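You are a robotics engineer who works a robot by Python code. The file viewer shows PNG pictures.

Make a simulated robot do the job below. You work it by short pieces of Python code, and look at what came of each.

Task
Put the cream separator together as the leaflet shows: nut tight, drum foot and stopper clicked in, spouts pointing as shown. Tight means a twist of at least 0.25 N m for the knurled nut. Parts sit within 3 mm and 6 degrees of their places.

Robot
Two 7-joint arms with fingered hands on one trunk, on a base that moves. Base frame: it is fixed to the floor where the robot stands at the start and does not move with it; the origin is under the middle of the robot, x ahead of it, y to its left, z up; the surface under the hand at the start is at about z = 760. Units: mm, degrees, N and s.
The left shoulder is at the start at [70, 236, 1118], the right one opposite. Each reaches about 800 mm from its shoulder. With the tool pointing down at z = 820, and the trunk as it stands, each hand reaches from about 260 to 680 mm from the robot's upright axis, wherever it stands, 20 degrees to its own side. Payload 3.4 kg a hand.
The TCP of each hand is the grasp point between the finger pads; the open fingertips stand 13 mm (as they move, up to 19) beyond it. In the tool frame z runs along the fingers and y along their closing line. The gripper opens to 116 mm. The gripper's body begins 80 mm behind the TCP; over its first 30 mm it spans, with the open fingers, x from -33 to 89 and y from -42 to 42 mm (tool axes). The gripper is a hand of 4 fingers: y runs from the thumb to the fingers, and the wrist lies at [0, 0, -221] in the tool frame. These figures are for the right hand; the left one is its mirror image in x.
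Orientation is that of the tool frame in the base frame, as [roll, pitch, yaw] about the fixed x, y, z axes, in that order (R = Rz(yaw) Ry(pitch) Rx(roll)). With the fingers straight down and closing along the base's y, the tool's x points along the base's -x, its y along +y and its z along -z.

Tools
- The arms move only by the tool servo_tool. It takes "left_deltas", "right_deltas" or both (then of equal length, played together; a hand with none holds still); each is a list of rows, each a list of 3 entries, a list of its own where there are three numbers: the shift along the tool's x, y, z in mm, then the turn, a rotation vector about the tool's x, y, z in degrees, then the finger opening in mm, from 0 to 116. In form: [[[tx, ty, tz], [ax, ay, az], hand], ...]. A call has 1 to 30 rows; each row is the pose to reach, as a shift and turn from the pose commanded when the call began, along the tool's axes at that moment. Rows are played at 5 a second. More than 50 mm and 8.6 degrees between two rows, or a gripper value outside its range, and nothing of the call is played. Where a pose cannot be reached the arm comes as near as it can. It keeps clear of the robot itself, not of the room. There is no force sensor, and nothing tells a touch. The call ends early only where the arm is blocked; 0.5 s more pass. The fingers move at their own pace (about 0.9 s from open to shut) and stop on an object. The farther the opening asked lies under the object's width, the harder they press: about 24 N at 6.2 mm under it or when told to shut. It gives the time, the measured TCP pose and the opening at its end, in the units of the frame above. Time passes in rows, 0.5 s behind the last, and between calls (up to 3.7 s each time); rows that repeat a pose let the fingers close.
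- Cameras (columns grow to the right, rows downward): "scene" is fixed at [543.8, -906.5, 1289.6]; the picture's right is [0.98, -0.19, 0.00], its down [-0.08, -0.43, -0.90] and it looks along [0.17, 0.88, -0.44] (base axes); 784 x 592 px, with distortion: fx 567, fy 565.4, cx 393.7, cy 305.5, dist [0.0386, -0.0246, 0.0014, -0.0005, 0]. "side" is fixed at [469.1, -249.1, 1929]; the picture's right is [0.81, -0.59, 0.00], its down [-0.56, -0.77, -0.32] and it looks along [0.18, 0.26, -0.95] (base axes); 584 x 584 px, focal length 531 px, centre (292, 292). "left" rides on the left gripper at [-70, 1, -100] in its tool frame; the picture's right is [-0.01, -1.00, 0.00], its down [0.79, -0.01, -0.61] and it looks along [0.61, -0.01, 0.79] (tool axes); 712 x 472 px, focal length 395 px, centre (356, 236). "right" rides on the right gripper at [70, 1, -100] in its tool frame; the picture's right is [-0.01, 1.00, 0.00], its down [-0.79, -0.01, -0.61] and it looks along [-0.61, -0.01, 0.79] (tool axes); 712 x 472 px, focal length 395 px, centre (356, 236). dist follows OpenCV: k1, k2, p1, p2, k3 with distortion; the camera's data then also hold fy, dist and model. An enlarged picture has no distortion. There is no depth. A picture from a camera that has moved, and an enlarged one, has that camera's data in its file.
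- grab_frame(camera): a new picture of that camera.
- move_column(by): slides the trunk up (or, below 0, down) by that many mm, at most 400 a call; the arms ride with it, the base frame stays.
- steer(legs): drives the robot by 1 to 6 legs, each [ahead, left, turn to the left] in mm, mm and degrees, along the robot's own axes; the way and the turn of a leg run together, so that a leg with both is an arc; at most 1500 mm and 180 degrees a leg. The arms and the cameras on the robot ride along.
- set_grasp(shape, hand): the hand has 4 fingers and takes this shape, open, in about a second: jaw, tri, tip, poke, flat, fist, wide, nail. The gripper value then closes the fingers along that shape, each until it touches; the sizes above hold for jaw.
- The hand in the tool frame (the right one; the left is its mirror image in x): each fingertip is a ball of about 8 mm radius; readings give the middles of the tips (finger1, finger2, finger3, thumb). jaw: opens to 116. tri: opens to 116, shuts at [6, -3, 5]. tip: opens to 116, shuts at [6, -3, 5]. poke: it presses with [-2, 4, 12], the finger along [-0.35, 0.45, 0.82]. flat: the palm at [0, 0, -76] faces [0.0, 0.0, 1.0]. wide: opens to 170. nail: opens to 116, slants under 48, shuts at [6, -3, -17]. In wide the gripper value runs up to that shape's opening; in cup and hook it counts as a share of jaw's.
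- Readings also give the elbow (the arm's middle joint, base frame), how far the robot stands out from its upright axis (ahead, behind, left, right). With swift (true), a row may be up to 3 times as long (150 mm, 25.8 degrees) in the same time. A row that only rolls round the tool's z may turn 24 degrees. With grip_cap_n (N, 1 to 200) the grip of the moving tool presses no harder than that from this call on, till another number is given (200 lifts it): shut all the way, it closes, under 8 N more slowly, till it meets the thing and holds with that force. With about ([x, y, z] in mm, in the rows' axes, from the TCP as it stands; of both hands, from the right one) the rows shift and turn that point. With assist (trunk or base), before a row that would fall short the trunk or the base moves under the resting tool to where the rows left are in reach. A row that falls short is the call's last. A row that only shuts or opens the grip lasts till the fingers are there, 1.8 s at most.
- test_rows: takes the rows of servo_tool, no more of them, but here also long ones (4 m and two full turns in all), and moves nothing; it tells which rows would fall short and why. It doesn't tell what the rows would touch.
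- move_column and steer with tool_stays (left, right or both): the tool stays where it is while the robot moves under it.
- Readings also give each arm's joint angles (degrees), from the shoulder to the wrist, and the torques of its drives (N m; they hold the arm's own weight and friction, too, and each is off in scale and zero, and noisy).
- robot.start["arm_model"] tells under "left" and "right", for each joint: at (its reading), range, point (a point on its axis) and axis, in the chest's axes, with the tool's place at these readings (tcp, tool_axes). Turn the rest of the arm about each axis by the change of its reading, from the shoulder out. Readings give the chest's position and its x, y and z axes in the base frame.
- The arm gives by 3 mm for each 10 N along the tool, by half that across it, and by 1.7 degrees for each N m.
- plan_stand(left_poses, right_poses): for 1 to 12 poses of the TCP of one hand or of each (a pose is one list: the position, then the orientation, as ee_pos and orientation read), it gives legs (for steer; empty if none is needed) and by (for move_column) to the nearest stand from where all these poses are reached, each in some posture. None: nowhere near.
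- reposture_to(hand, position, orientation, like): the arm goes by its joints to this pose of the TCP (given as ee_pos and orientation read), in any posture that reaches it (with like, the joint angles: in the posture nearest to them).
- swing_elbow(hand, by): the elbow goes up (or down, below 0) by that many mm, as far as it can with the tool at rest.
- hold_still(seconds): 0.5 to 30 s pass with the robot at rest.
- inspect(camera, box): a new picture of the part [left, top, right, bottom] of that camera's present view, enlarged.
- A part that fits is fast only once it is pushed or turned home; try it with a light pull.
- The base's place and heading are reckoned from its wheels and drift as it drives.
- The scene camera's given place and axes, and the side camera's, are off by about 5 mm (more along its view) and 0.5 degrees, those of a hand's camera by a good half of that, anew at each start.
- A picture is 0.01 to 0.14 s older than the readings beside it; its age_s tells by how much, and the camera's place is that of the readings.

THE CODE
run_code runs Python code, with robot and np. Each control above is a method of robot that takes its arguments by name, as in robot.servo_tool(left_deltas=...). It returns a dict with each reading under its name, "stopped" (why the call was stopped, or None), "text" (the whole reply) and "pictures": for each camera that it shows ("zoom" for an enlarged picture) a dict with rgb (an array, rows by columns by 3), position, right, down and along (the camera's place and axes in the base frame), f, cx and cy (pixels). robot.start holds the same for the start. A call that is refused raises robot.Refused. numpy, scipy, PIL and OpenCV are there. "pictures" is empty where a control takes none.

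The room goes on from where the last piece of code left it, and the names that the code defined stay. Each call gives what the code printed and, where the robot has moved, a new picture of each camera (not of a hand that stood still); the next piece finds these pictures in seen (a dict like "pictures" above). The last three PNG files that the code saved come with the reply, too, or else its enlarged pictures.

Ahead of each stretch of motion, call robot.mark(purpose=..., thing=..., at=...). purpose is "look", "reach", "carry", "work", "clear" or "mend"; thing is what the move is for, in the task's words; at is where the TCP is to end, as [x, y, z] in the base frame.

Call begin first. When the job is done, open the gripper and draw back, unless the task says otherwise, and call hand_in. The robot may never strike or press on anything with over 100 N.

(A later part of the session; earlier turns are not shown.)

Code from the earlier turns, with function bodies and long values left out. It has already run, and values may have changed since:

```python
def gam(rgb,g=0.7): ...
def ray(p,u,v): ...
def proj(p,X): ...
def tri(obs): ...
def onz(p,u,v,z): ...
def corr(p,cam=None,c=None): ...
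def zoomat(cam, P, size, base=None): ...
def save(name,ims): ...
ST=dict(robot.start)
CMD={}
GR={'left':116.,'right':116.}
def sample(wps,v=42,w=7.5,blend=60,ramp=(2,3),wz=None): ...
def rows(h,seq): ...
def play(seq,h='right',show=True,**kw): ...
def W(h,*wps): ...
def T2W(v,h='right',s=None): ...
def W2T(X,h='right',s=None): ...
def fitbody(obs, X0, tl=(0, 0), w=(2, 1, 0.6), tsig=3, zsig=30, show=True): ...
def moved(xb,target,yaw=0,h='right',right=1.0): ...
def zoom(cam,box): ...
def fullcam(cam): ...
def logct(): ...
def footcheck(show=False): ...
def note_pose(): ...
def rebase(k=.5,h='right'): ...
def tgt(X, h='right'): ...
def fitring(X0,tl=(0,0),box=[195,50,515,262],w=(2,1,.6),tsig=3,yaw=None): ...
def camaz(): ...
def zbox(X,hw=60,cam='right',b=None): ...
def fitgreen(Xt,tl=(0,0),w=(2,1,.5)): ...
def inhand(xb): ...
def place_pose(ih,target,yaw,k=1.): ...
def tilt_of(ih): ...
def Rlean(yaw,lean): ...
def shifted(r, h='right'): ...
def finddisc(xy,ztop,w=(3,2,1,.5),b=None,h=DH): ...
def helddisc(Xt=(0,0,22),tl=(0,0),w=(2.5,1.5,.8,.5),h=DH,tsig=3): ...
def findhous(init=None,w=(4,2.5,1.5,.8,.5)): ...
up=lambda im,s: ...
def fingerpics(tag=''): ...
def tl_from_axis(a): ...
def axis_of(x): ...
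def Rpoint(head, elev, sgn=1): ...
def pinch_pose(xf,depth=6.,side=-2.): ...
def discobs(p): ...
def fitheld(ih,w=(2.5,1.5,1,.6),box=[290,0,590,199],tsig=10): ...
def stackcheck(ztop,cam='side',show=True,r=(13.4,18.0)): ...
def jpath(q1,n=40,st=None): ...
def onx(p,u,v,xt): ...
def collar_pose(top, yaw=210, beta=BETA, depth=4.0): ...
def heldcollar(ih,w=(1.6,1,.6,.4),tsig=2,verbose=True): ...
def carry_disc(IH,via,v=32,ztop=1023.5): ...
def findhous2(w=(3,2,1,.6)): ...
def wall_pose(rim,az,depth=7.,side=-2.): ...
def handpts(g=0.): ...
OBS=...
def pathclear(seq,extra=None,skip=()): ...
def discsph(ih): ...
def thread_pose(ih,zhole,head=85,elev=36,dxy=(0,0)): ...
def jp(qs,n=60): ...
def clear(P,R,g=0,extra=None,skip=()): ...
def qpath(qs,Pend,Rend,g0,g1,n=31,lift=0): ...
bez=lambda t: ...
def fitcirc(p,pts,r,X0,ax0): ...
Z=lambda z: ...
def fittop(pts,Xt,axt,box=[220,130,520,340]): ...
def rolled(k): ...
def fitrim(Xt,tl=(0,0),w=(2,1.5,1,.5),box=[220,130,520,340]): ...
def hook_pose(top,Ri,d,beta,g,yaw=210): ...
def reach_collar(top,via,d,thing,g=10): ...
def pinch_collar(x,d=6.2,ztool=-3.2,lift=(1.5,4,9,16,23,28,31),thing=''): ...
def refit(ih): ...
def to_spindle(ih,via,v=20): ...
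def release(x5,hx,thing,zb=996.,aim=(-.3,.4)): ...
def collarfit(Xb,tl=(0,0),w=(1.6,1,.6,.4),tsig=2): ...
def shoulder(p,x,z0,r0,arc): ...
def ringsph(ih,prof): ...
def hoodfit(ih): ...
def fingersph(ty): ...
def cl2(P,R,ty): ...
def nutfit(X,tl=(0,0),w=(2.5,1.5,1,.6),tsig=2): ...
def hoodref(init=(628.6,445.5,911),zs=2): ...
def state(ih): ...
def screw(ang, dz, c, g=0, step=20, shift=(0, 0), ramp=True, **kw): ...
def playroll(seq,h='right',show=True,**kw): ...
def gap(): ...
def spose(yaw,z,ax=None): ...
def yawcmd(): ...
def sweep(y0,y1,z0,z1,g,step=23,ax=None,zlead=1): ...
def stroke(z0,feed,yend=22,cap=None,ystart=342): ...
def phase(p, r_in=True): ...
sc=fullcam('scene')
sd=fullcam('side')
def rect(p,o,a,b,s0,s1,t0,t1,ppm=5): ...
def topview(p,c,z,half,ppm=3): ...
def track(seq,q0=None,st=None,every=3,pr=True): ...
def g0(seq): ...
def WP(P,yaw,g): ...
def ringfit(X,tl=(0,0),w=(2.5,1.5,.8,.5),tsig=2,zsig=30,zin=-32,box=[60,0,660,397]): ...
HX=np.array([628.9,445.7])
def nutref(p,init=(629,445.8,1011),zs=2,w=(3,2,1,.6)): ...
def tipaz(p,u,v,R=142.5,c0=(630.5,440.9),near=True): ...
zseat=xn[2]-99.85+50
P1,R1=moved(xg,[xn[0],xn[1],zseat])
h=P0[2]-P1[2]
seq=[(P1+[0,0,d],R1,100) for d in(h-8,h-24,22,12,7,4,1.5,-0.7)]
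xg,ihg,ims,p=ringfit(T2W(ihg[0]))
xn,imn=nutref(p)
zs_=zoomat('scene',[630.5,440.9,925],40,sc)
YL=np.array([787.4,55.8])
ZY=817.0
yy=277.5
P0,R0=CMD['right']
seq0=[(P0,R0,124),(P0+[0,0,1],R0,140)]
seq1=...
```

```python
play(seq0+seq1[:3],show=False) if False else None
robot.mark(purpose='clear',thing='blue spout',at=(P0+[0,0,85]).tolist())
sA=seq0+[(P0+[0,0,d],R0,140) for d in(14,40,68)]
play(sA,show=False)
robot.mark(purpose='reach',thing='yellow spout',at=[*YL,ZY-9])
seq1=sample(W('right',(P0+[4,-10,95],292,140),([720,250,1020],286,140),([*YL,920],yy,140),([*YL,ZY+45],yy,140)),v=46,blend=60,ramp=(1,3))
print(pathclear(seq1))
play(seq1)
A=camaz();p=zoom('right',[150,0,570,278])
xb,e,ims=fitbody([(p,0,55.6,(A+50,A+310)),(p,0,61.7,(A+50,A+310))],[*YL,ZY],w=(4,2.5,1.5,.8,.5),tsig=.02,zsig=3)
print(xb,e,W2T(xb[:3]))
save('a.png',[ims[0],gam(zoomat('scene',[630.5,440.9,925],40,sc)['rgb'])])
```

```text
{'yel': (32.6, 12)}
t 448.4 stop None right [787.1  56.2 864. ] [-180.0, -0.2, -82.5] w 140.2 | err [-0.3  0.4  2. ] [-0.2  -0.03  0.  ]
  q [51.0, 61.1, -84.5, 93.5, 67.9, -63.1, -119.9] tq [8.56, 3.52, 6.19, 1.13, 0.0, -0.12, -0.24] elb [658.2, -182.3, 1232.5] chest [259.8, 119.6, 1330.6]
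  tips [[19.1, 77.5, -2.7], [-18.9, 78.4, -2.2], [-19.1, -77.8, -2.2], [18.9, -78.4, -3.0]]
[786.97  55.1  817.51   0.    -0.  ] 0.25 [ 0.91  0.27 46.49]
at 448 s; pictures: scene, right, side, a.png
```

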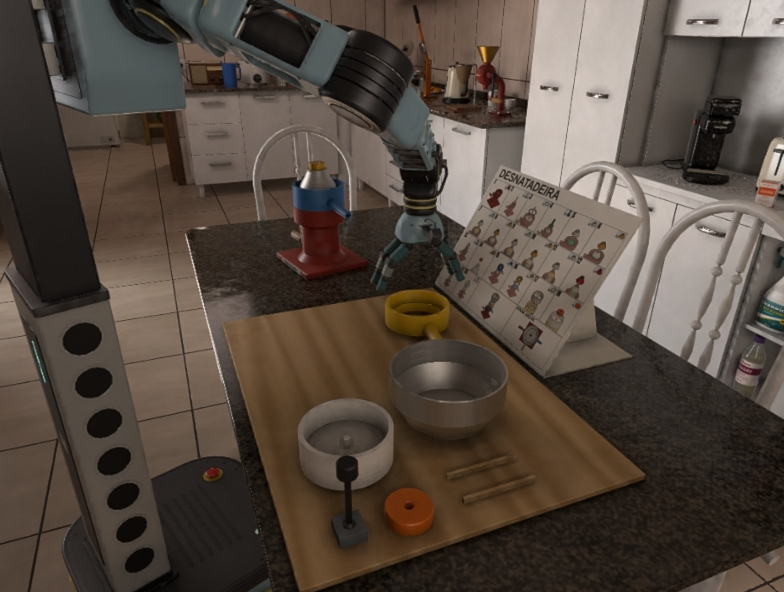

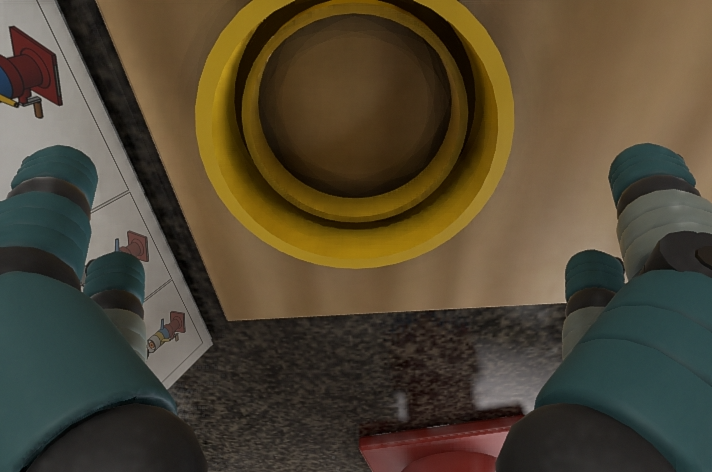

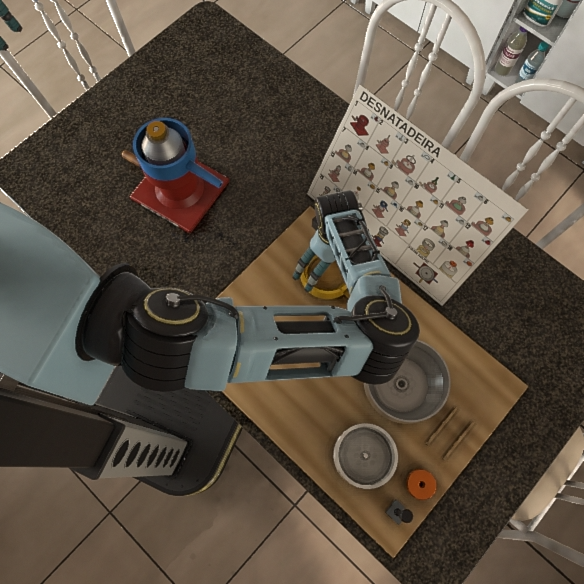

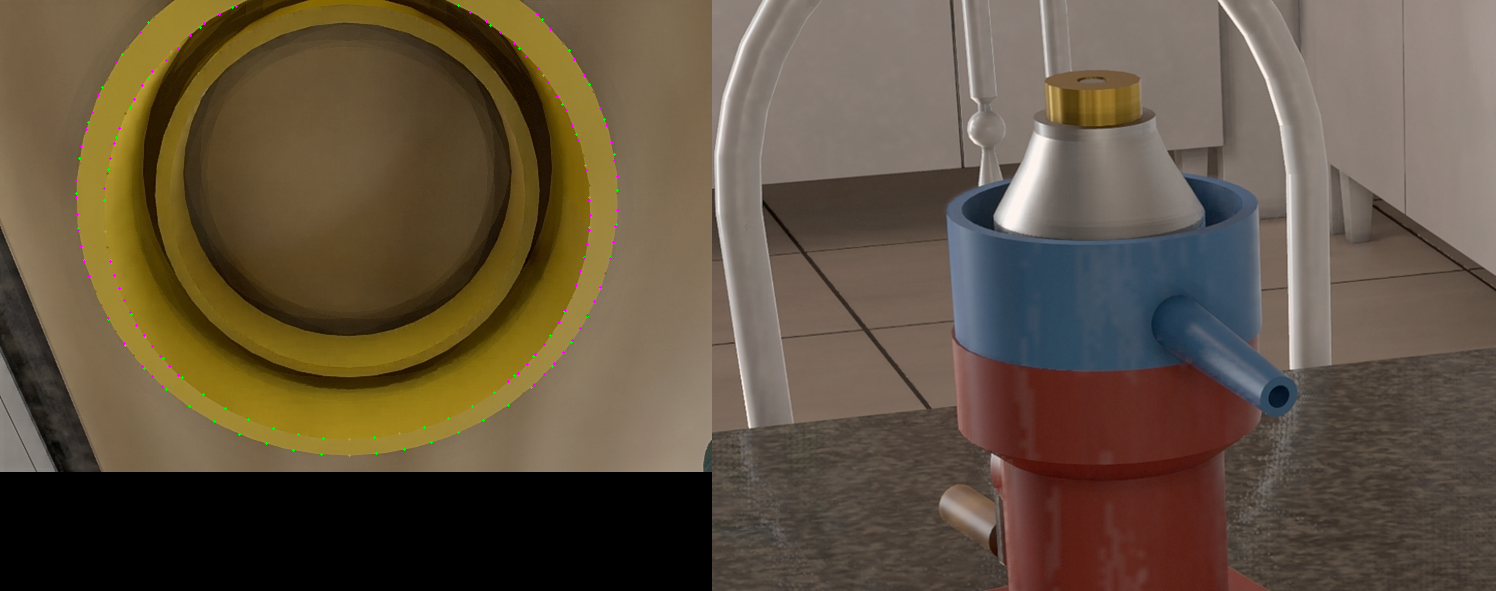

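```python
P0,R0=CMD['right'];Pg=P0+R0@(W2T(xb[:3])+[0,0,8.5])
seq=sample(W('right',(Pg,None,136)),v=22,ramp=(1,2))+[(Pg,R0,100)]*3
play(seq,grip_cap_n=20)
xg,ihg,ims,p=ringfit(T2W(np.array([0.,0,-8.])))
zt=zoomat('scene',[790,0,810],85,sc)
save('a.png',[ims[0],gam(zt['rgb'])])
```

```text
t 450.9 stop None right [788.6  55.4 809.9] [-180.0, -0.2, -82.4] w 110.1 | err [1.35 0.54 2.89] [-0.2  -0.03  0.1 ]
  q [48.6, 55.0, -88.2, 83.3, 67.3, -56.0, -121.8] tq [7.75, 3.95, 4.7, 1.17, 0.13, -0.28, -0.27] elb [659.3, -159.6, 1211.8] chest [258.1, 119.5, 1328.9]
  tips [[18.8, 67.7, 3.2], [-18.7, 68.1, 3.0], [-19.0, -63.3, 3.5], [20.3, -63.4, 3.8]]
ring [786.95  54.87 817.32  -0.     0.11] 0.21 in tool [ 0.34  1.7  -7.42] [   0.37   -0.2  -100.  ]
at 451 s; pictures: scene, right, side, a.png
```

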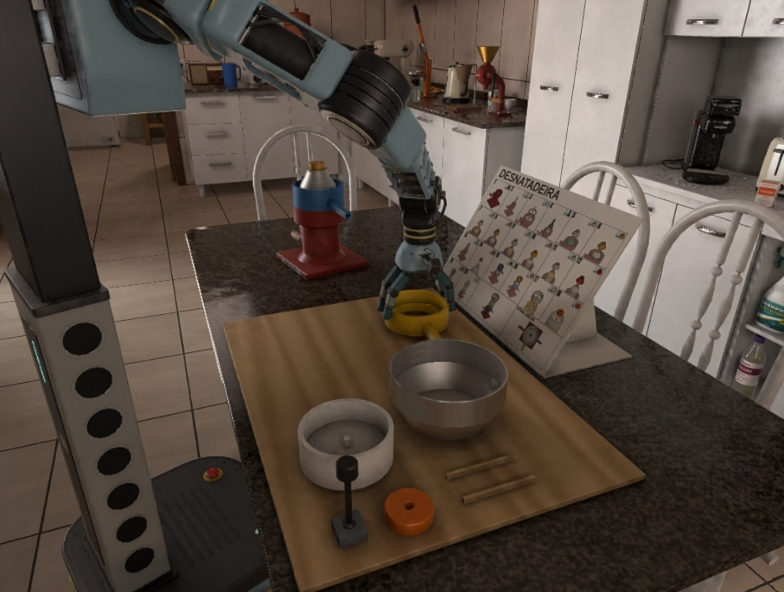

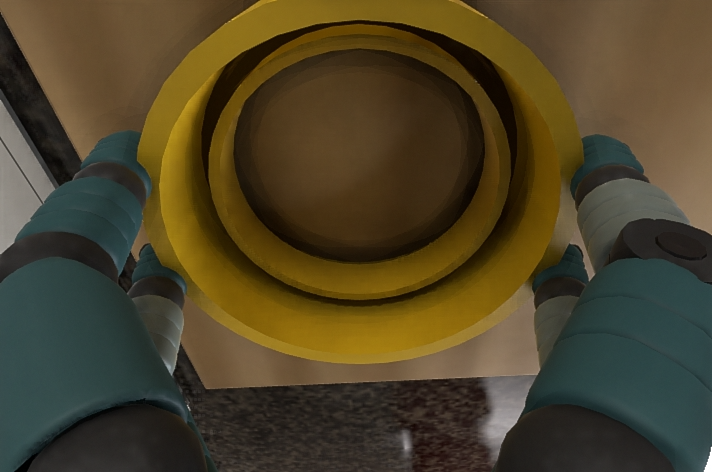

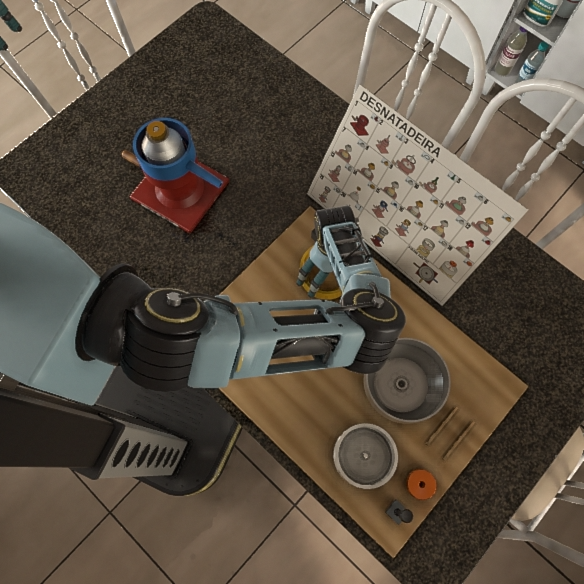

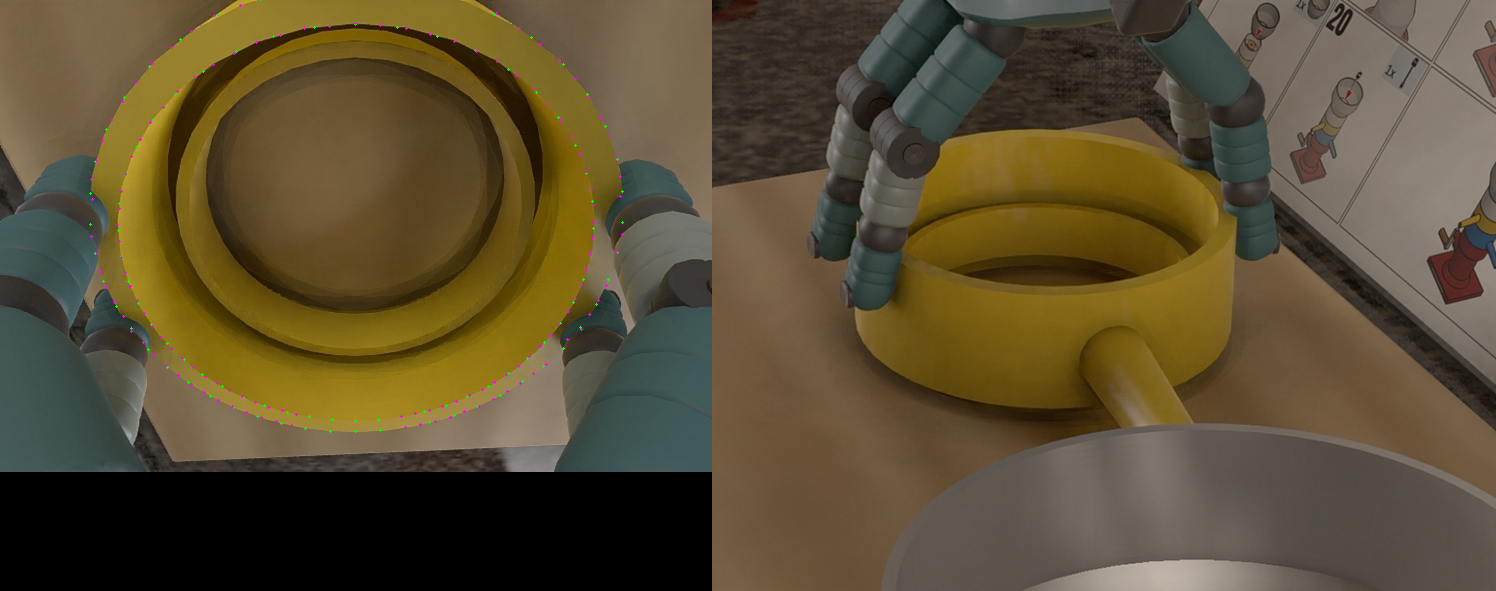

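```python
OBS.pop('yel',None);OBS['bsp']=(678,330,25,935)
robot.mark(purpose='carry',thing='yellow spout',at=[628.9,445.7,993])
yp=yy-74.8;P0,R0=CMD['right']
Pa,Ra=place_pose(ihg,[*HX,1078],yp);Pb,Rb=place_pose(ihg,[*HX,1021],yp)
s0=[(P0+[0,0,d],R0,100) for d in(1.5,4,9,18)]
wps=[s0[-1],WP([785,58,880],yy-4,100),WP([755,160,1000],yy-28,100),WP([690,310,1080],yy-55,100),(Pa+[0,0,4],Ra,100)]
seq=sample(wps,v=38,w=7.5,blend=70,ramp=(1,3))
ex=np.vstack([ringsph(ihg,[(0,61.7),(-40,61.7),(-46.5,55),(-40,45.5)]),[[r,0,20,12] for r in(80,110,140)]])
seq2=[(Pa+[0,0,4]+(Pb-Pa-[0,0,4])*k,Ra,100) for k in(.12,.36,.64,.88,1)]
print(len(s0+seq+seq2),pathclear(seq,ex));q=track(seq,pr=False)
```

```text
26 {'table': (29.6, 0), 'cone': (22.8, 14), 'spin': (25.5, 13)}
worst margin (np.float64(15.2), 2, 16) max err 0.0
at 451 s; pictures: none, as the robot has not moved
```

```python
play(s0+seq+seq2)
xg,ihg,ims,p=ringfit(T2W(ihg[0]))
xn,imn=nutref(p)
low=xg[:3]-46.5*axis_of(xg);print('spigot bottom',low,'off',low[:2]-xn[:2],'top off',xg[:2]-xn[:2])
zs_=zoomat('scene',[590,420,975],40,sc);zd=zoomat('side',[570,400,985],120,sd)
save('a.png',[ims[0],imn[0]]);save('b.png',up(gam(zs_['rgb']),2));save('c.png',up(gam(zd['rgb']),2))
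```

```text
t 457.7 stop None right [ 628.9  443.8 1014.4] [-179.7, 0.1, -157.2] w 109.3 | err [-0.95 -0.43  0.81] [-0.05 -0.36  0.1 ]
  q [70.5, -8.1, -79.1, 57.3, 66.1, -90.7, -18.7] tq [13.2, -3.19, 6.08, 1.88, 0.09, -0.19, -0.27] elb [622.9, 136.6, 1246.6] chest [258.6, 121.9, 1328.9]
  tips [[19.6, 66.7, 2.9], [-19.8, 66.5, 4.5], [-18.9, -65.1, 3.7], [18.7, -63.0, 3.3]]
ring [ 628.7   444.91 1020.92   -0.24   -1.  ] 0.22 in tool [-0.26  1.07 -6.53] [  1.26   0.54 -99.99]
nut ref [ 627.92  445.16 1011.86   -0.     -0.  ] 0.37
spigot bottom [629.51 444.71 974.43] off [ 1.59 -0.45] top off [ 0.79 -0.25]
at 458 s; pictures: scene, right, side, a.png, b.png, c.png
```

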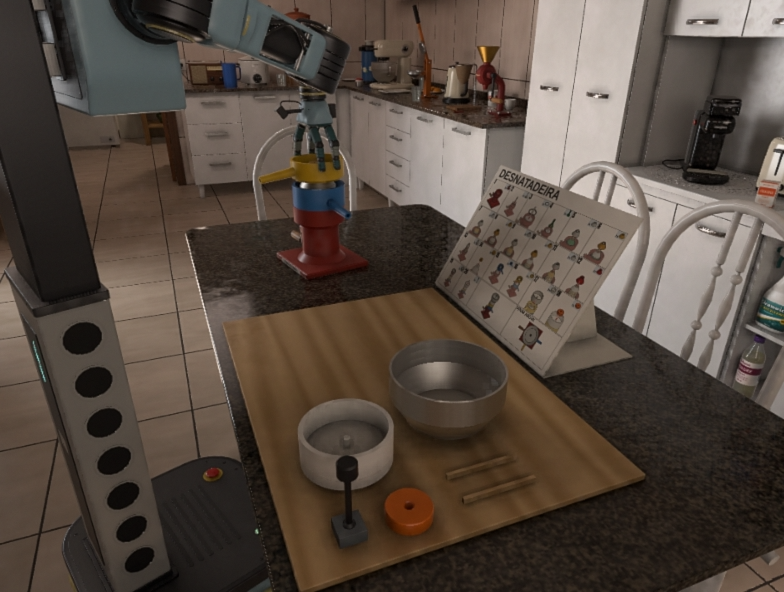

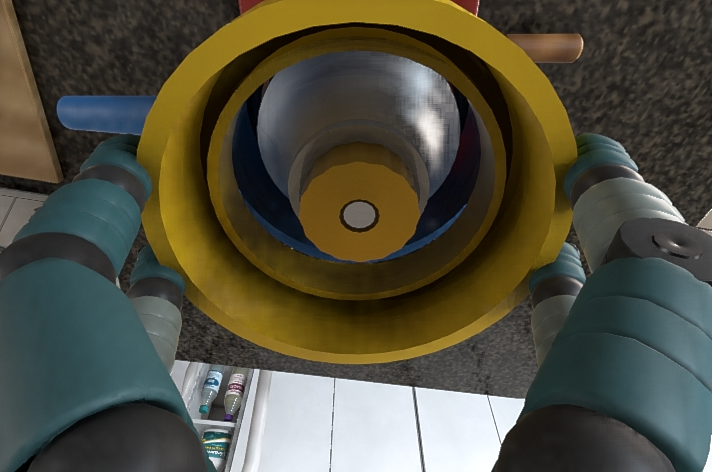

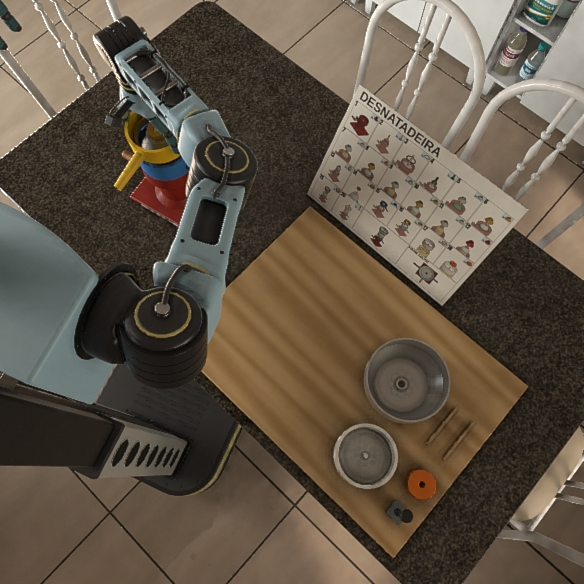

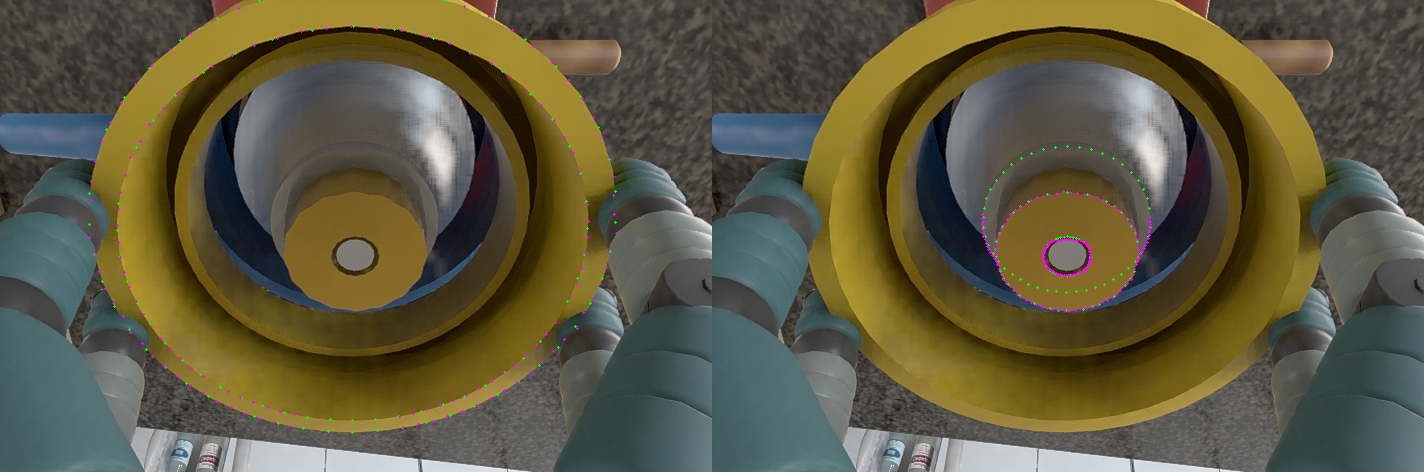

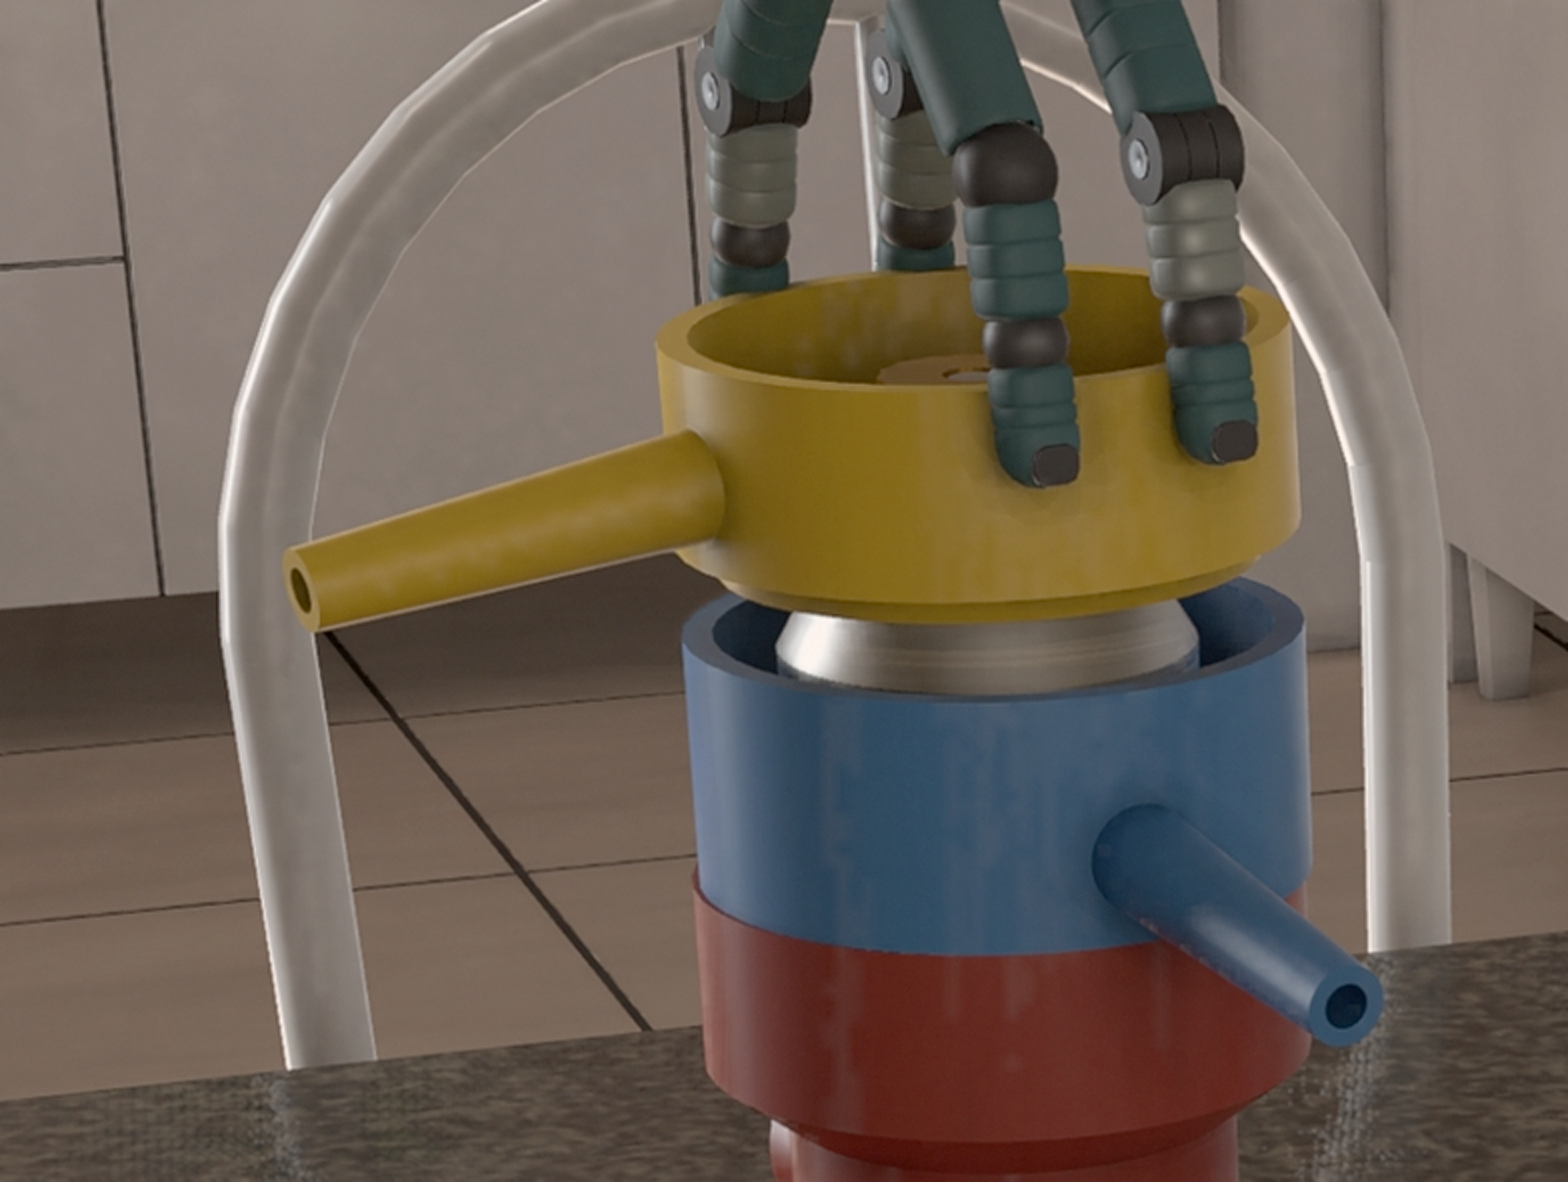

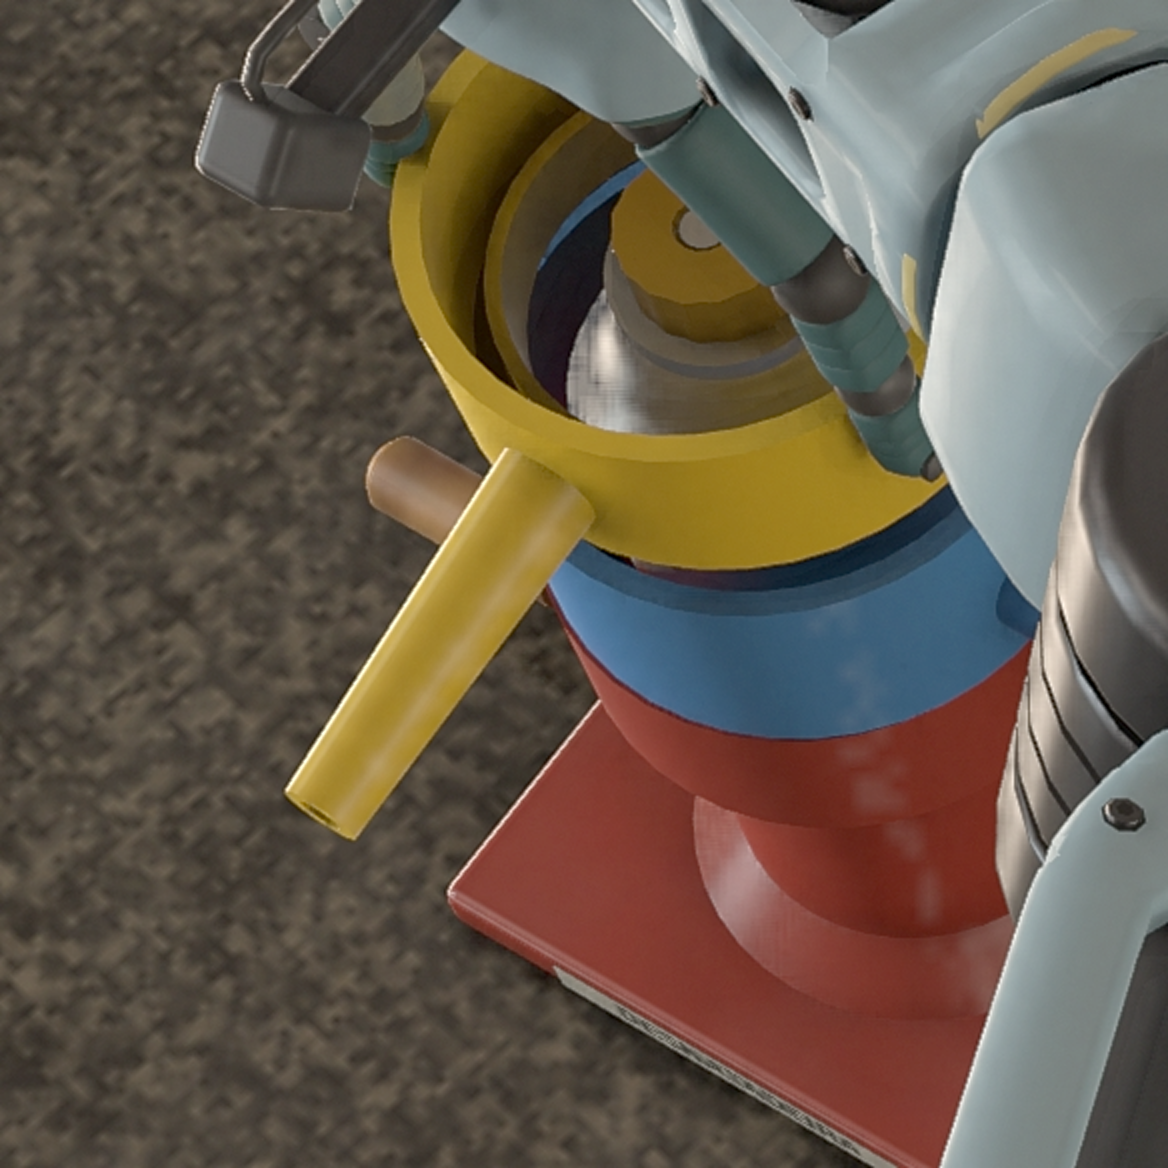

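```python
from scipy.ndimage import map_coordinates,gaussian_filter
C0=np.array([630.5,440.9])
def sil(p,R,zs,c0=C0,w=3.):
    c=corr(p);o=c['position'][:2];d=c0-o;D=np.linalg.norm(d);d/=D;lat=np.array([d[1],-d[0]]);im=gaussian_filter(p['rgb'].astype(float),(.6,.6,0));out=[]
    s=np.arange(-w,w+.01,.05)
    for sg in(-1,1):
        g=0
        for z in zs:
            X=np.c_[(c0-d*R*R/D)[None]+((sg*R*np.sqrt(1-R*R/D/D)+s)[:,None])*lat,np.full(len(s),z)];uv=proj(c,X)
            v=np.stack([map_coordinates(im[...,k],[uv[:,1]-.5*0,uv[:,0]],order=3) for k in range(3)],-1);g=g+np.linalg.norm(np.gradient(v,axis=0),axis=1)
        out.append(s[np.argmax(g)])
    return round((out[0]+out[1])/2,2),round(R+(out[1]-out[0])/2,2)
for n,R,zs in [('housing',61.75,np.arange(884,905,2)),('blue lo',61.7,np.arange(915,930,2)),('blue hi',61.7,np.arange(940,957,2)),('yel lo',61.7,np.arange(983,988,1)),('yel hi',61.7,np.arange(1012,1018,1))]: print(n,sil(zs_,R,zs))
X,e=tri([(corr(zs_),302/2,589/2),(corr(zd),320/2,816/2)]);print(X,e,np.degrees(np.arctan2(*(X[:2]-C0)[::-1])),np.linalg.norm(X[:2]-C0))
print(tipaz(zs_,1346/2,1003/2,c0=C0+[1,0]))
```

```text
housing (np.float64(-0.18), np.float64(61.88))
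blue lo (np.float64(1.07), np.float64(61.78))
blue hi (np.float64(1.07), np.float64(61.78))
yel lo (np.float64(1.82), np.float64(60.78))
yel hi (np.float64(1.47), np.float64(63.08))
[499.35 383.26 987.7 ] [0.19 0.19] -156.27583188549292 143.25597633448064
(np.float64(-68.12340012665125), array([684.6 , 308.66, 920.32]))
at 458 s; pictures: none, as the robot has not moved
```

```python
a=onz(corr(zd),699/2,228/2,1010.5);b=onz(corr(zd),320/2,816/2,987.7);print(a,b,np.degrees(np.arctan2(*(b-a)[1::-1])))
e1=onz(corr(zd),452/2,888/2,776);e2=onz(corr(zd),598/2,703/2,776);print(np.degrees(np.arctan2(*(e1-e2)[1::-1])))
e1=onz(corr(zd),462/2,918/2,763);e2=onz(corr(zd),890/2,1165/2,763);print(np.degrees(np.arctan2(*(e2-e1)[1::-1])))
```

```text
[ 629.27  439.78 1010.5 ] [499.16 383.24 987.7 ] -156.51291026866176
-157.40831014055104
-67.39292099717804
at 458 s; pictures: none, as the robot has not moved
```

```python
zseat=xn[2]-99.85+90-0.5
P1,R1=moved(xg,[xn[0]+0.46+0.2,xn[1]+0.2,zseat],yaw=-1.2);P0,R0=CMD['right'];h=P0[2]-P1[2];print(h)
seq=[(P1+[0,0,d],R1,100) for d in(h-3,12,7.5,4,1.5,-0.5)]
play(seq)
xg,ihg,ims,p=ringfit(T2W(ihg[0]))
xn,imn=nutref(p)
print('top below nut top',xn[2]-xg[2],'off',xg[:2]-xn[:2])
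zs_=zoomat('scene',[590,420,975],40,sc)
for n,R,zs in [('housing',61.75,np.arange(884,905,2)),('blue hi',61.7,np.arange(940,957,2)),('yel lo',61.7,np.arange(962,967,1)),('yel hi',61.7,np.arange(992,998,1))]: print(n,sil(zs_,R,zs))
save('a.png',[ims[0],imn[0]]);save('b.png',up(gam(zs_['rgb']),2))
```

```text
19.435664729905284
t 459.6 stop None right [628.9 445.2 994.1] [179.7, -1.0, -158.5] w 109.4 | err [-0.68  0.5   0.45] [-0.17 -0.1  -0.  ]
  q [69.4, -8.4, -80.9, 54.6, 67.4, -87.7, -18.9] tq [13.66, -2.17, 5.65, 1.79, 0.04, -0.19, -0.29] elb [622.8, 139.5, 1239.6] chest [258.9, 121.9, 1330.9]
  tips [[18.8, 66.2, 3.9], [-19.8, 66.5, 4.5], [-18.9, -65.1, 3.7], [18.7, -63.0, 3.3]]
ring [ 628.87  446.31 1000.54   -0.07    0.04] 0.19 in tool [-0.26  1.08 -6.44] [  1.63   0.61 -99.98]
nut ref [ 627.88  446.85 1010.7    -0.      0.  ] 0.43
top below nut top 10.155132299453726 off [ 0.98 -0.54]
housing (np.float64(-0.23), np.float64(61.82))
blue hi (np.float64(0.65), np.float64(61.8))
yel lo (np.float64(1.67), np.float64(60.42))
yel hi (np.float64(0.32), np.float64(61.78))
at 460 s; pictures: scene, right, side, a.png, b.png
```

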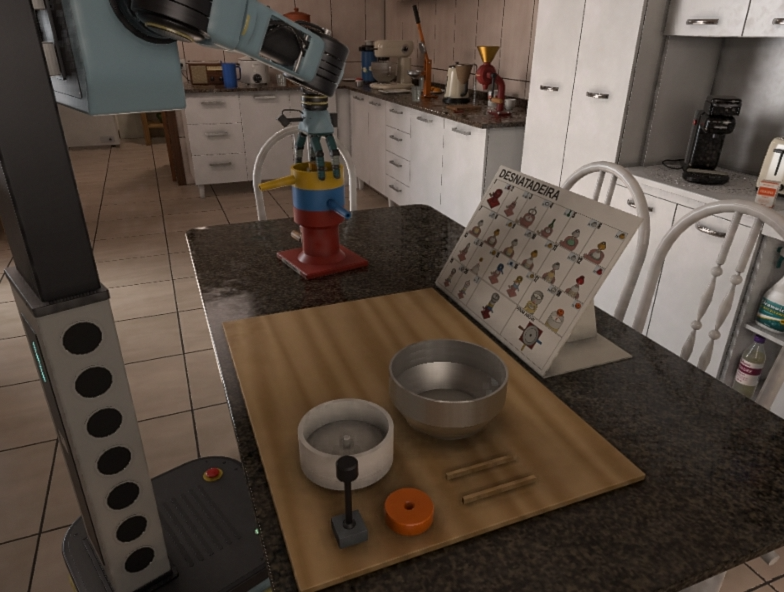

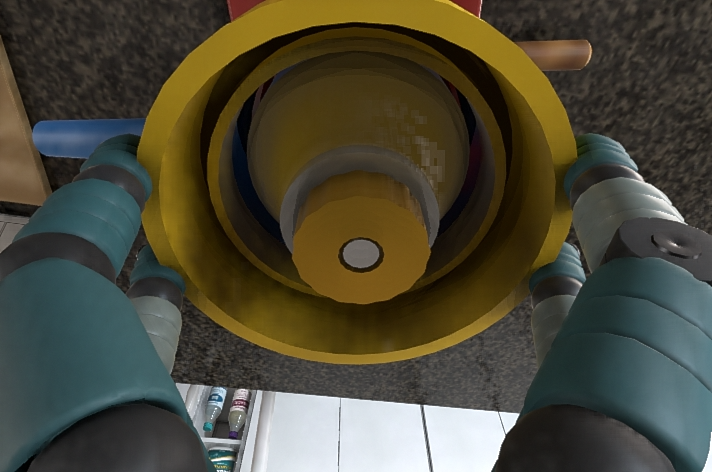

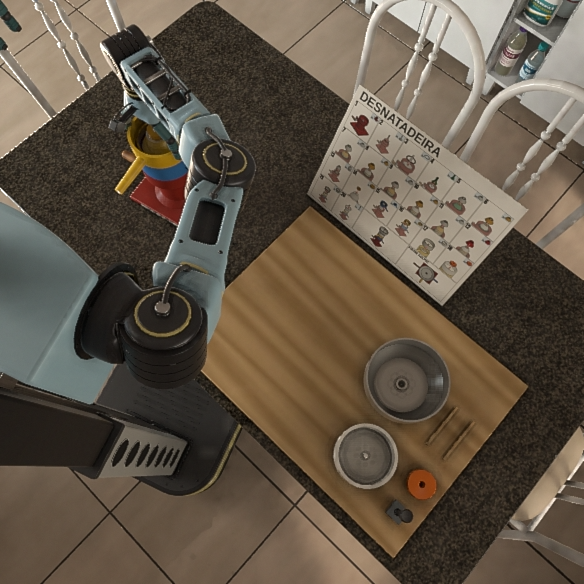

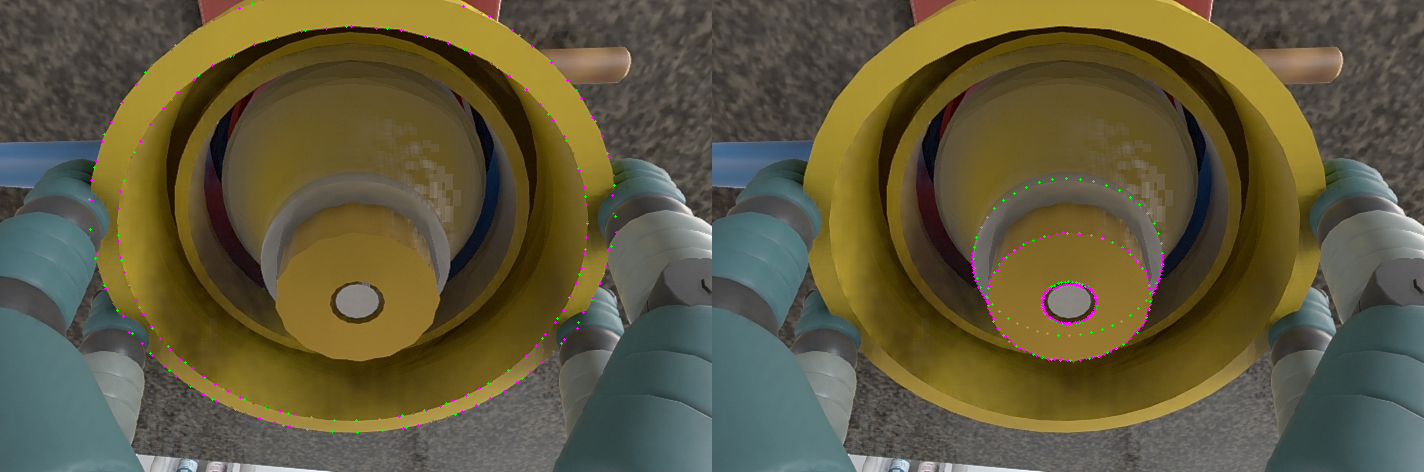

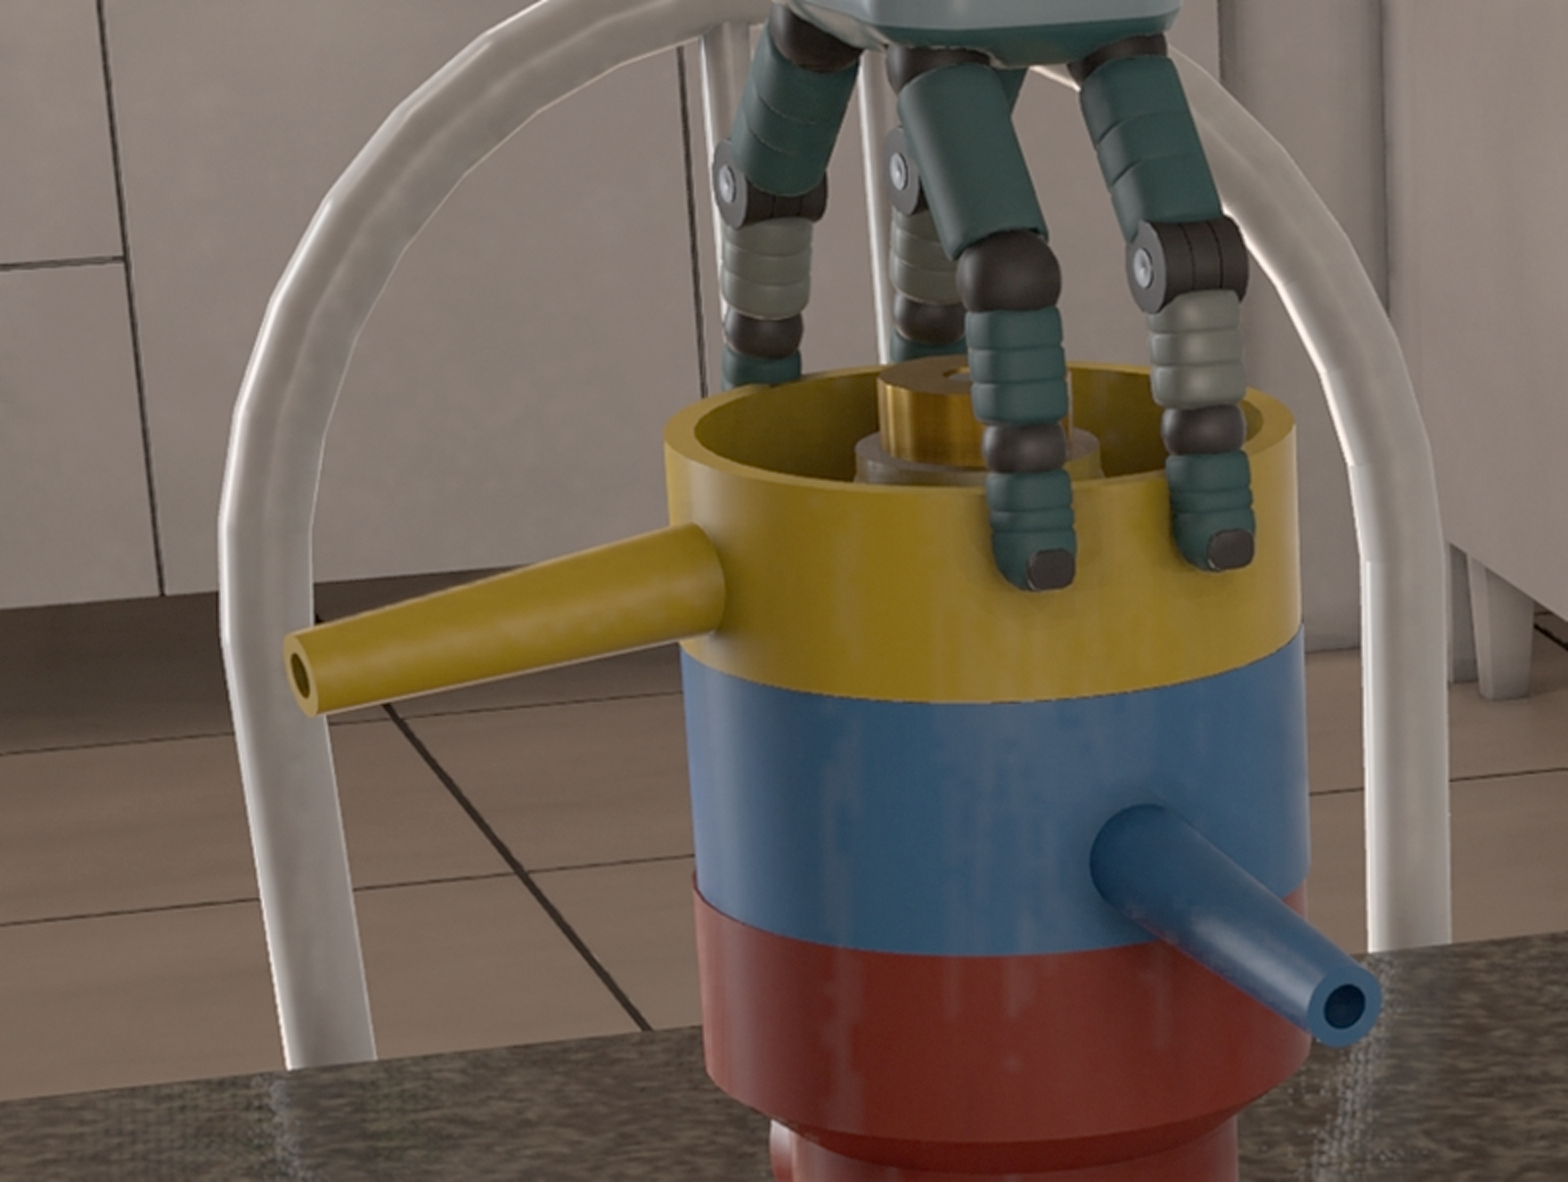

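```python
OBS['hous']=(628.9,445.7,62,1001);OBS['ysp']=(520,400,40,990)
CH=np.array([609.,-311.]);ZC=827.0;yc=202
refR=fullcam('right');refST=dict(ST)
P0,R0=CMD['right']
sA=[(P0,R0,124),(P0+[0,0,1],R0,140)]+[(P0+[0,0,d],R0,140) for d in(14,36)]
wps=[sA[-1],WP(P0+[6,-20,62],yc,140),WP([700,200,1010],yc,140),WP([700,-100,930],yc,140),WP([*CH,ZC+68],yc,140),WP([*CH,ZC+45],yc,140)]
seq1=sample(wps,v=46,blend=60,ramp=(1,3))
print(len(seq1),pathclear(sA+seq1));q=track(sA+seq1)
t=robot.test_rows(right_deltas=rows('right',sA+seq1));print(t['text'][:300])
```

```text
20 {'hous': (0.4, 0), 'cone': (13.6, 6), 'spin': (25.6, 5), 'cham': (33.2, 23), 'stop': (24.6, 23), 'cone2': (29.2, 0), 'cone3': (32.4, 0)}
0 [630. 445. 994.] [ 69.  -9. -81.  52.  68. -87. -20.] 0.0 [ 615.  141. 1241.]
3 [ 630.  445. 1030.] [ 72.  -8. -79.  56.  69. -91. -19.] 0.0 [ 623.  140. 1255.]
6 [ 659.  342. 1039.] [ 69.  16. -78.  88.  70. -95. -13.] 0.0 [ 683.   39. 1241.]
9 [ 694.  213. 1012.] [ 63.  44. -77. 110.  70. -91. -17.] 0.0 [ 693.  -92. 1238.]
12 [700.  81. 978.] [ 55.  71. -79. 124.  68. -79. -26.] 0.0 [ 650. -212. 1269.]
15 [700. -51. 943.] [ 48.  95. -85. 127.  68. -60. -43.] 0.0 [ 584. -281. 1327.]
18 [ 666. -179.  917.] [ 42. 111. -96. 123.  72. -38. -61.] 0.0 [ 530. -303. 1382.]
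21 [ 617. -292.  895.] [  40.  117. -111.  112.   89.  -21.  -90.] 0.0 [ 507. -305. 1400.]
23 [ 609. -311.  872.] [  42.  113. -117.  106.   95.  -17.  -97.] 0.0 [ 516. -307. 1384.]
worst margin (np.float64(13.7), 2, 0) max err 0.0
every row is in reach
right fingertips at the last pose, as now bent (base frame): [[567.0, -257.0, 869.0], [602.0, -242.0, 869.0], [651.0, -365.0, 869.0], [615.0, -377.0, 869.0]]
at 460 s; pictures: scene, side
```

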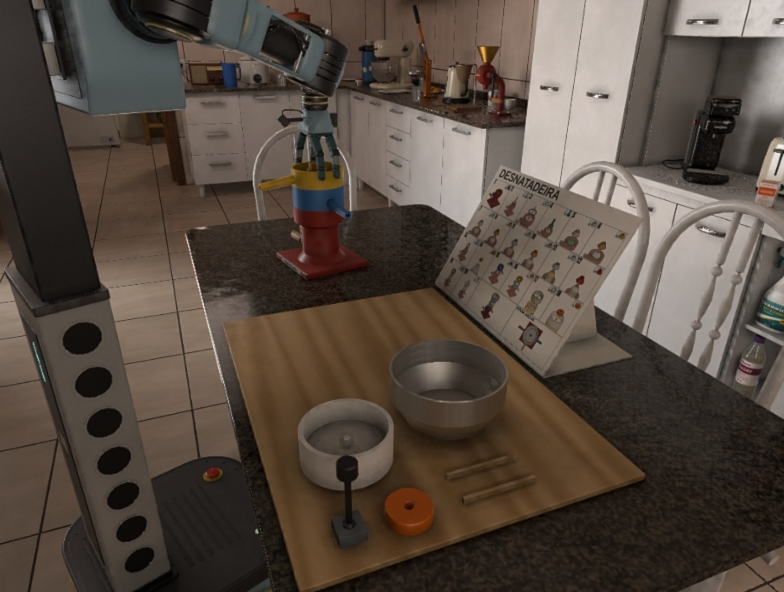

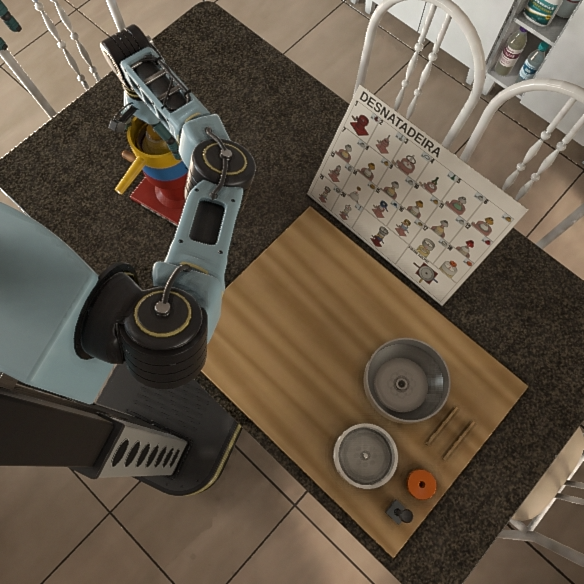

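```python
robot.mark(purpose='clear',thing='yellow spout',at=(P0+[0,0,36]).tolist())
play(sA,show=False)
robot.mark(purpose='reach',thing='float chamber',at=[*CH,ZC-8])
play(seq1)
A=camaz();p=zoom('right',[150,0,570,278])
xb,e,ims=fitbody([(p,0,55.6,(A+50,A+310)),(p,0,61.7,(A+50,A+310))],[*CH,ZC],w=(4,2.5,1.5,.8,.5),tsig=.02,zsig=3)
print(xb,e,W2T(xb[:3]));pcham=p
zs_=zoomat('scene',[590,420,975],40,sc);zd=zoomat('side',[600,400,965],130,sd)
for n,R,zs in [('housing',61.75,np.arange(884,905,2)),('blue hi',61.7,np.arange(940,957,2)),('yel hi',61.7,np.arange(992,998,1))]: print(n,sil(zs_,R,zs))
save('a.png',up(ims[0],2));save('b.png',[gam(zs_['rgb']),gam(zd['rgb'])])
```

```text
t 466.3 stop None right [ 609.5 -312.8  872.8] [-179.9, 0.1, -158.0] w 137.7 | err [ 0.5 -1.8  0.8] [-0.06 -0.13 -0.  ]
  q [36.9, 113.0, -113.5, 107.0, 96.3, -14.8, -97.2] tq [-0.46, 8.45, 2.39, -1.28, 0.1, -0.31, -0.29] elb [521.9, -304.9, 1388.5] chest [259.7, 117.6, 1328.0]
  tips [[18.4, 77.8, -3.5], [-19.0, 77.7, -3.1], [-20.0, -78.3, -2.6], [18.8, -77.4, -2.5]]
[ 608.88 -312.69  826.78    0.      0.  ] 0.18 [ 0.62  0.41 46.02]
housing (np.float64(-1.65), np.float64(60.4))
blue hi (np.float64(-0.98), np.float64(60.18))
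yel hi (np.float64(-0.03), np.float64(63.22))
at 466 s; pictures: scene, right, side, a.png, b.png
```

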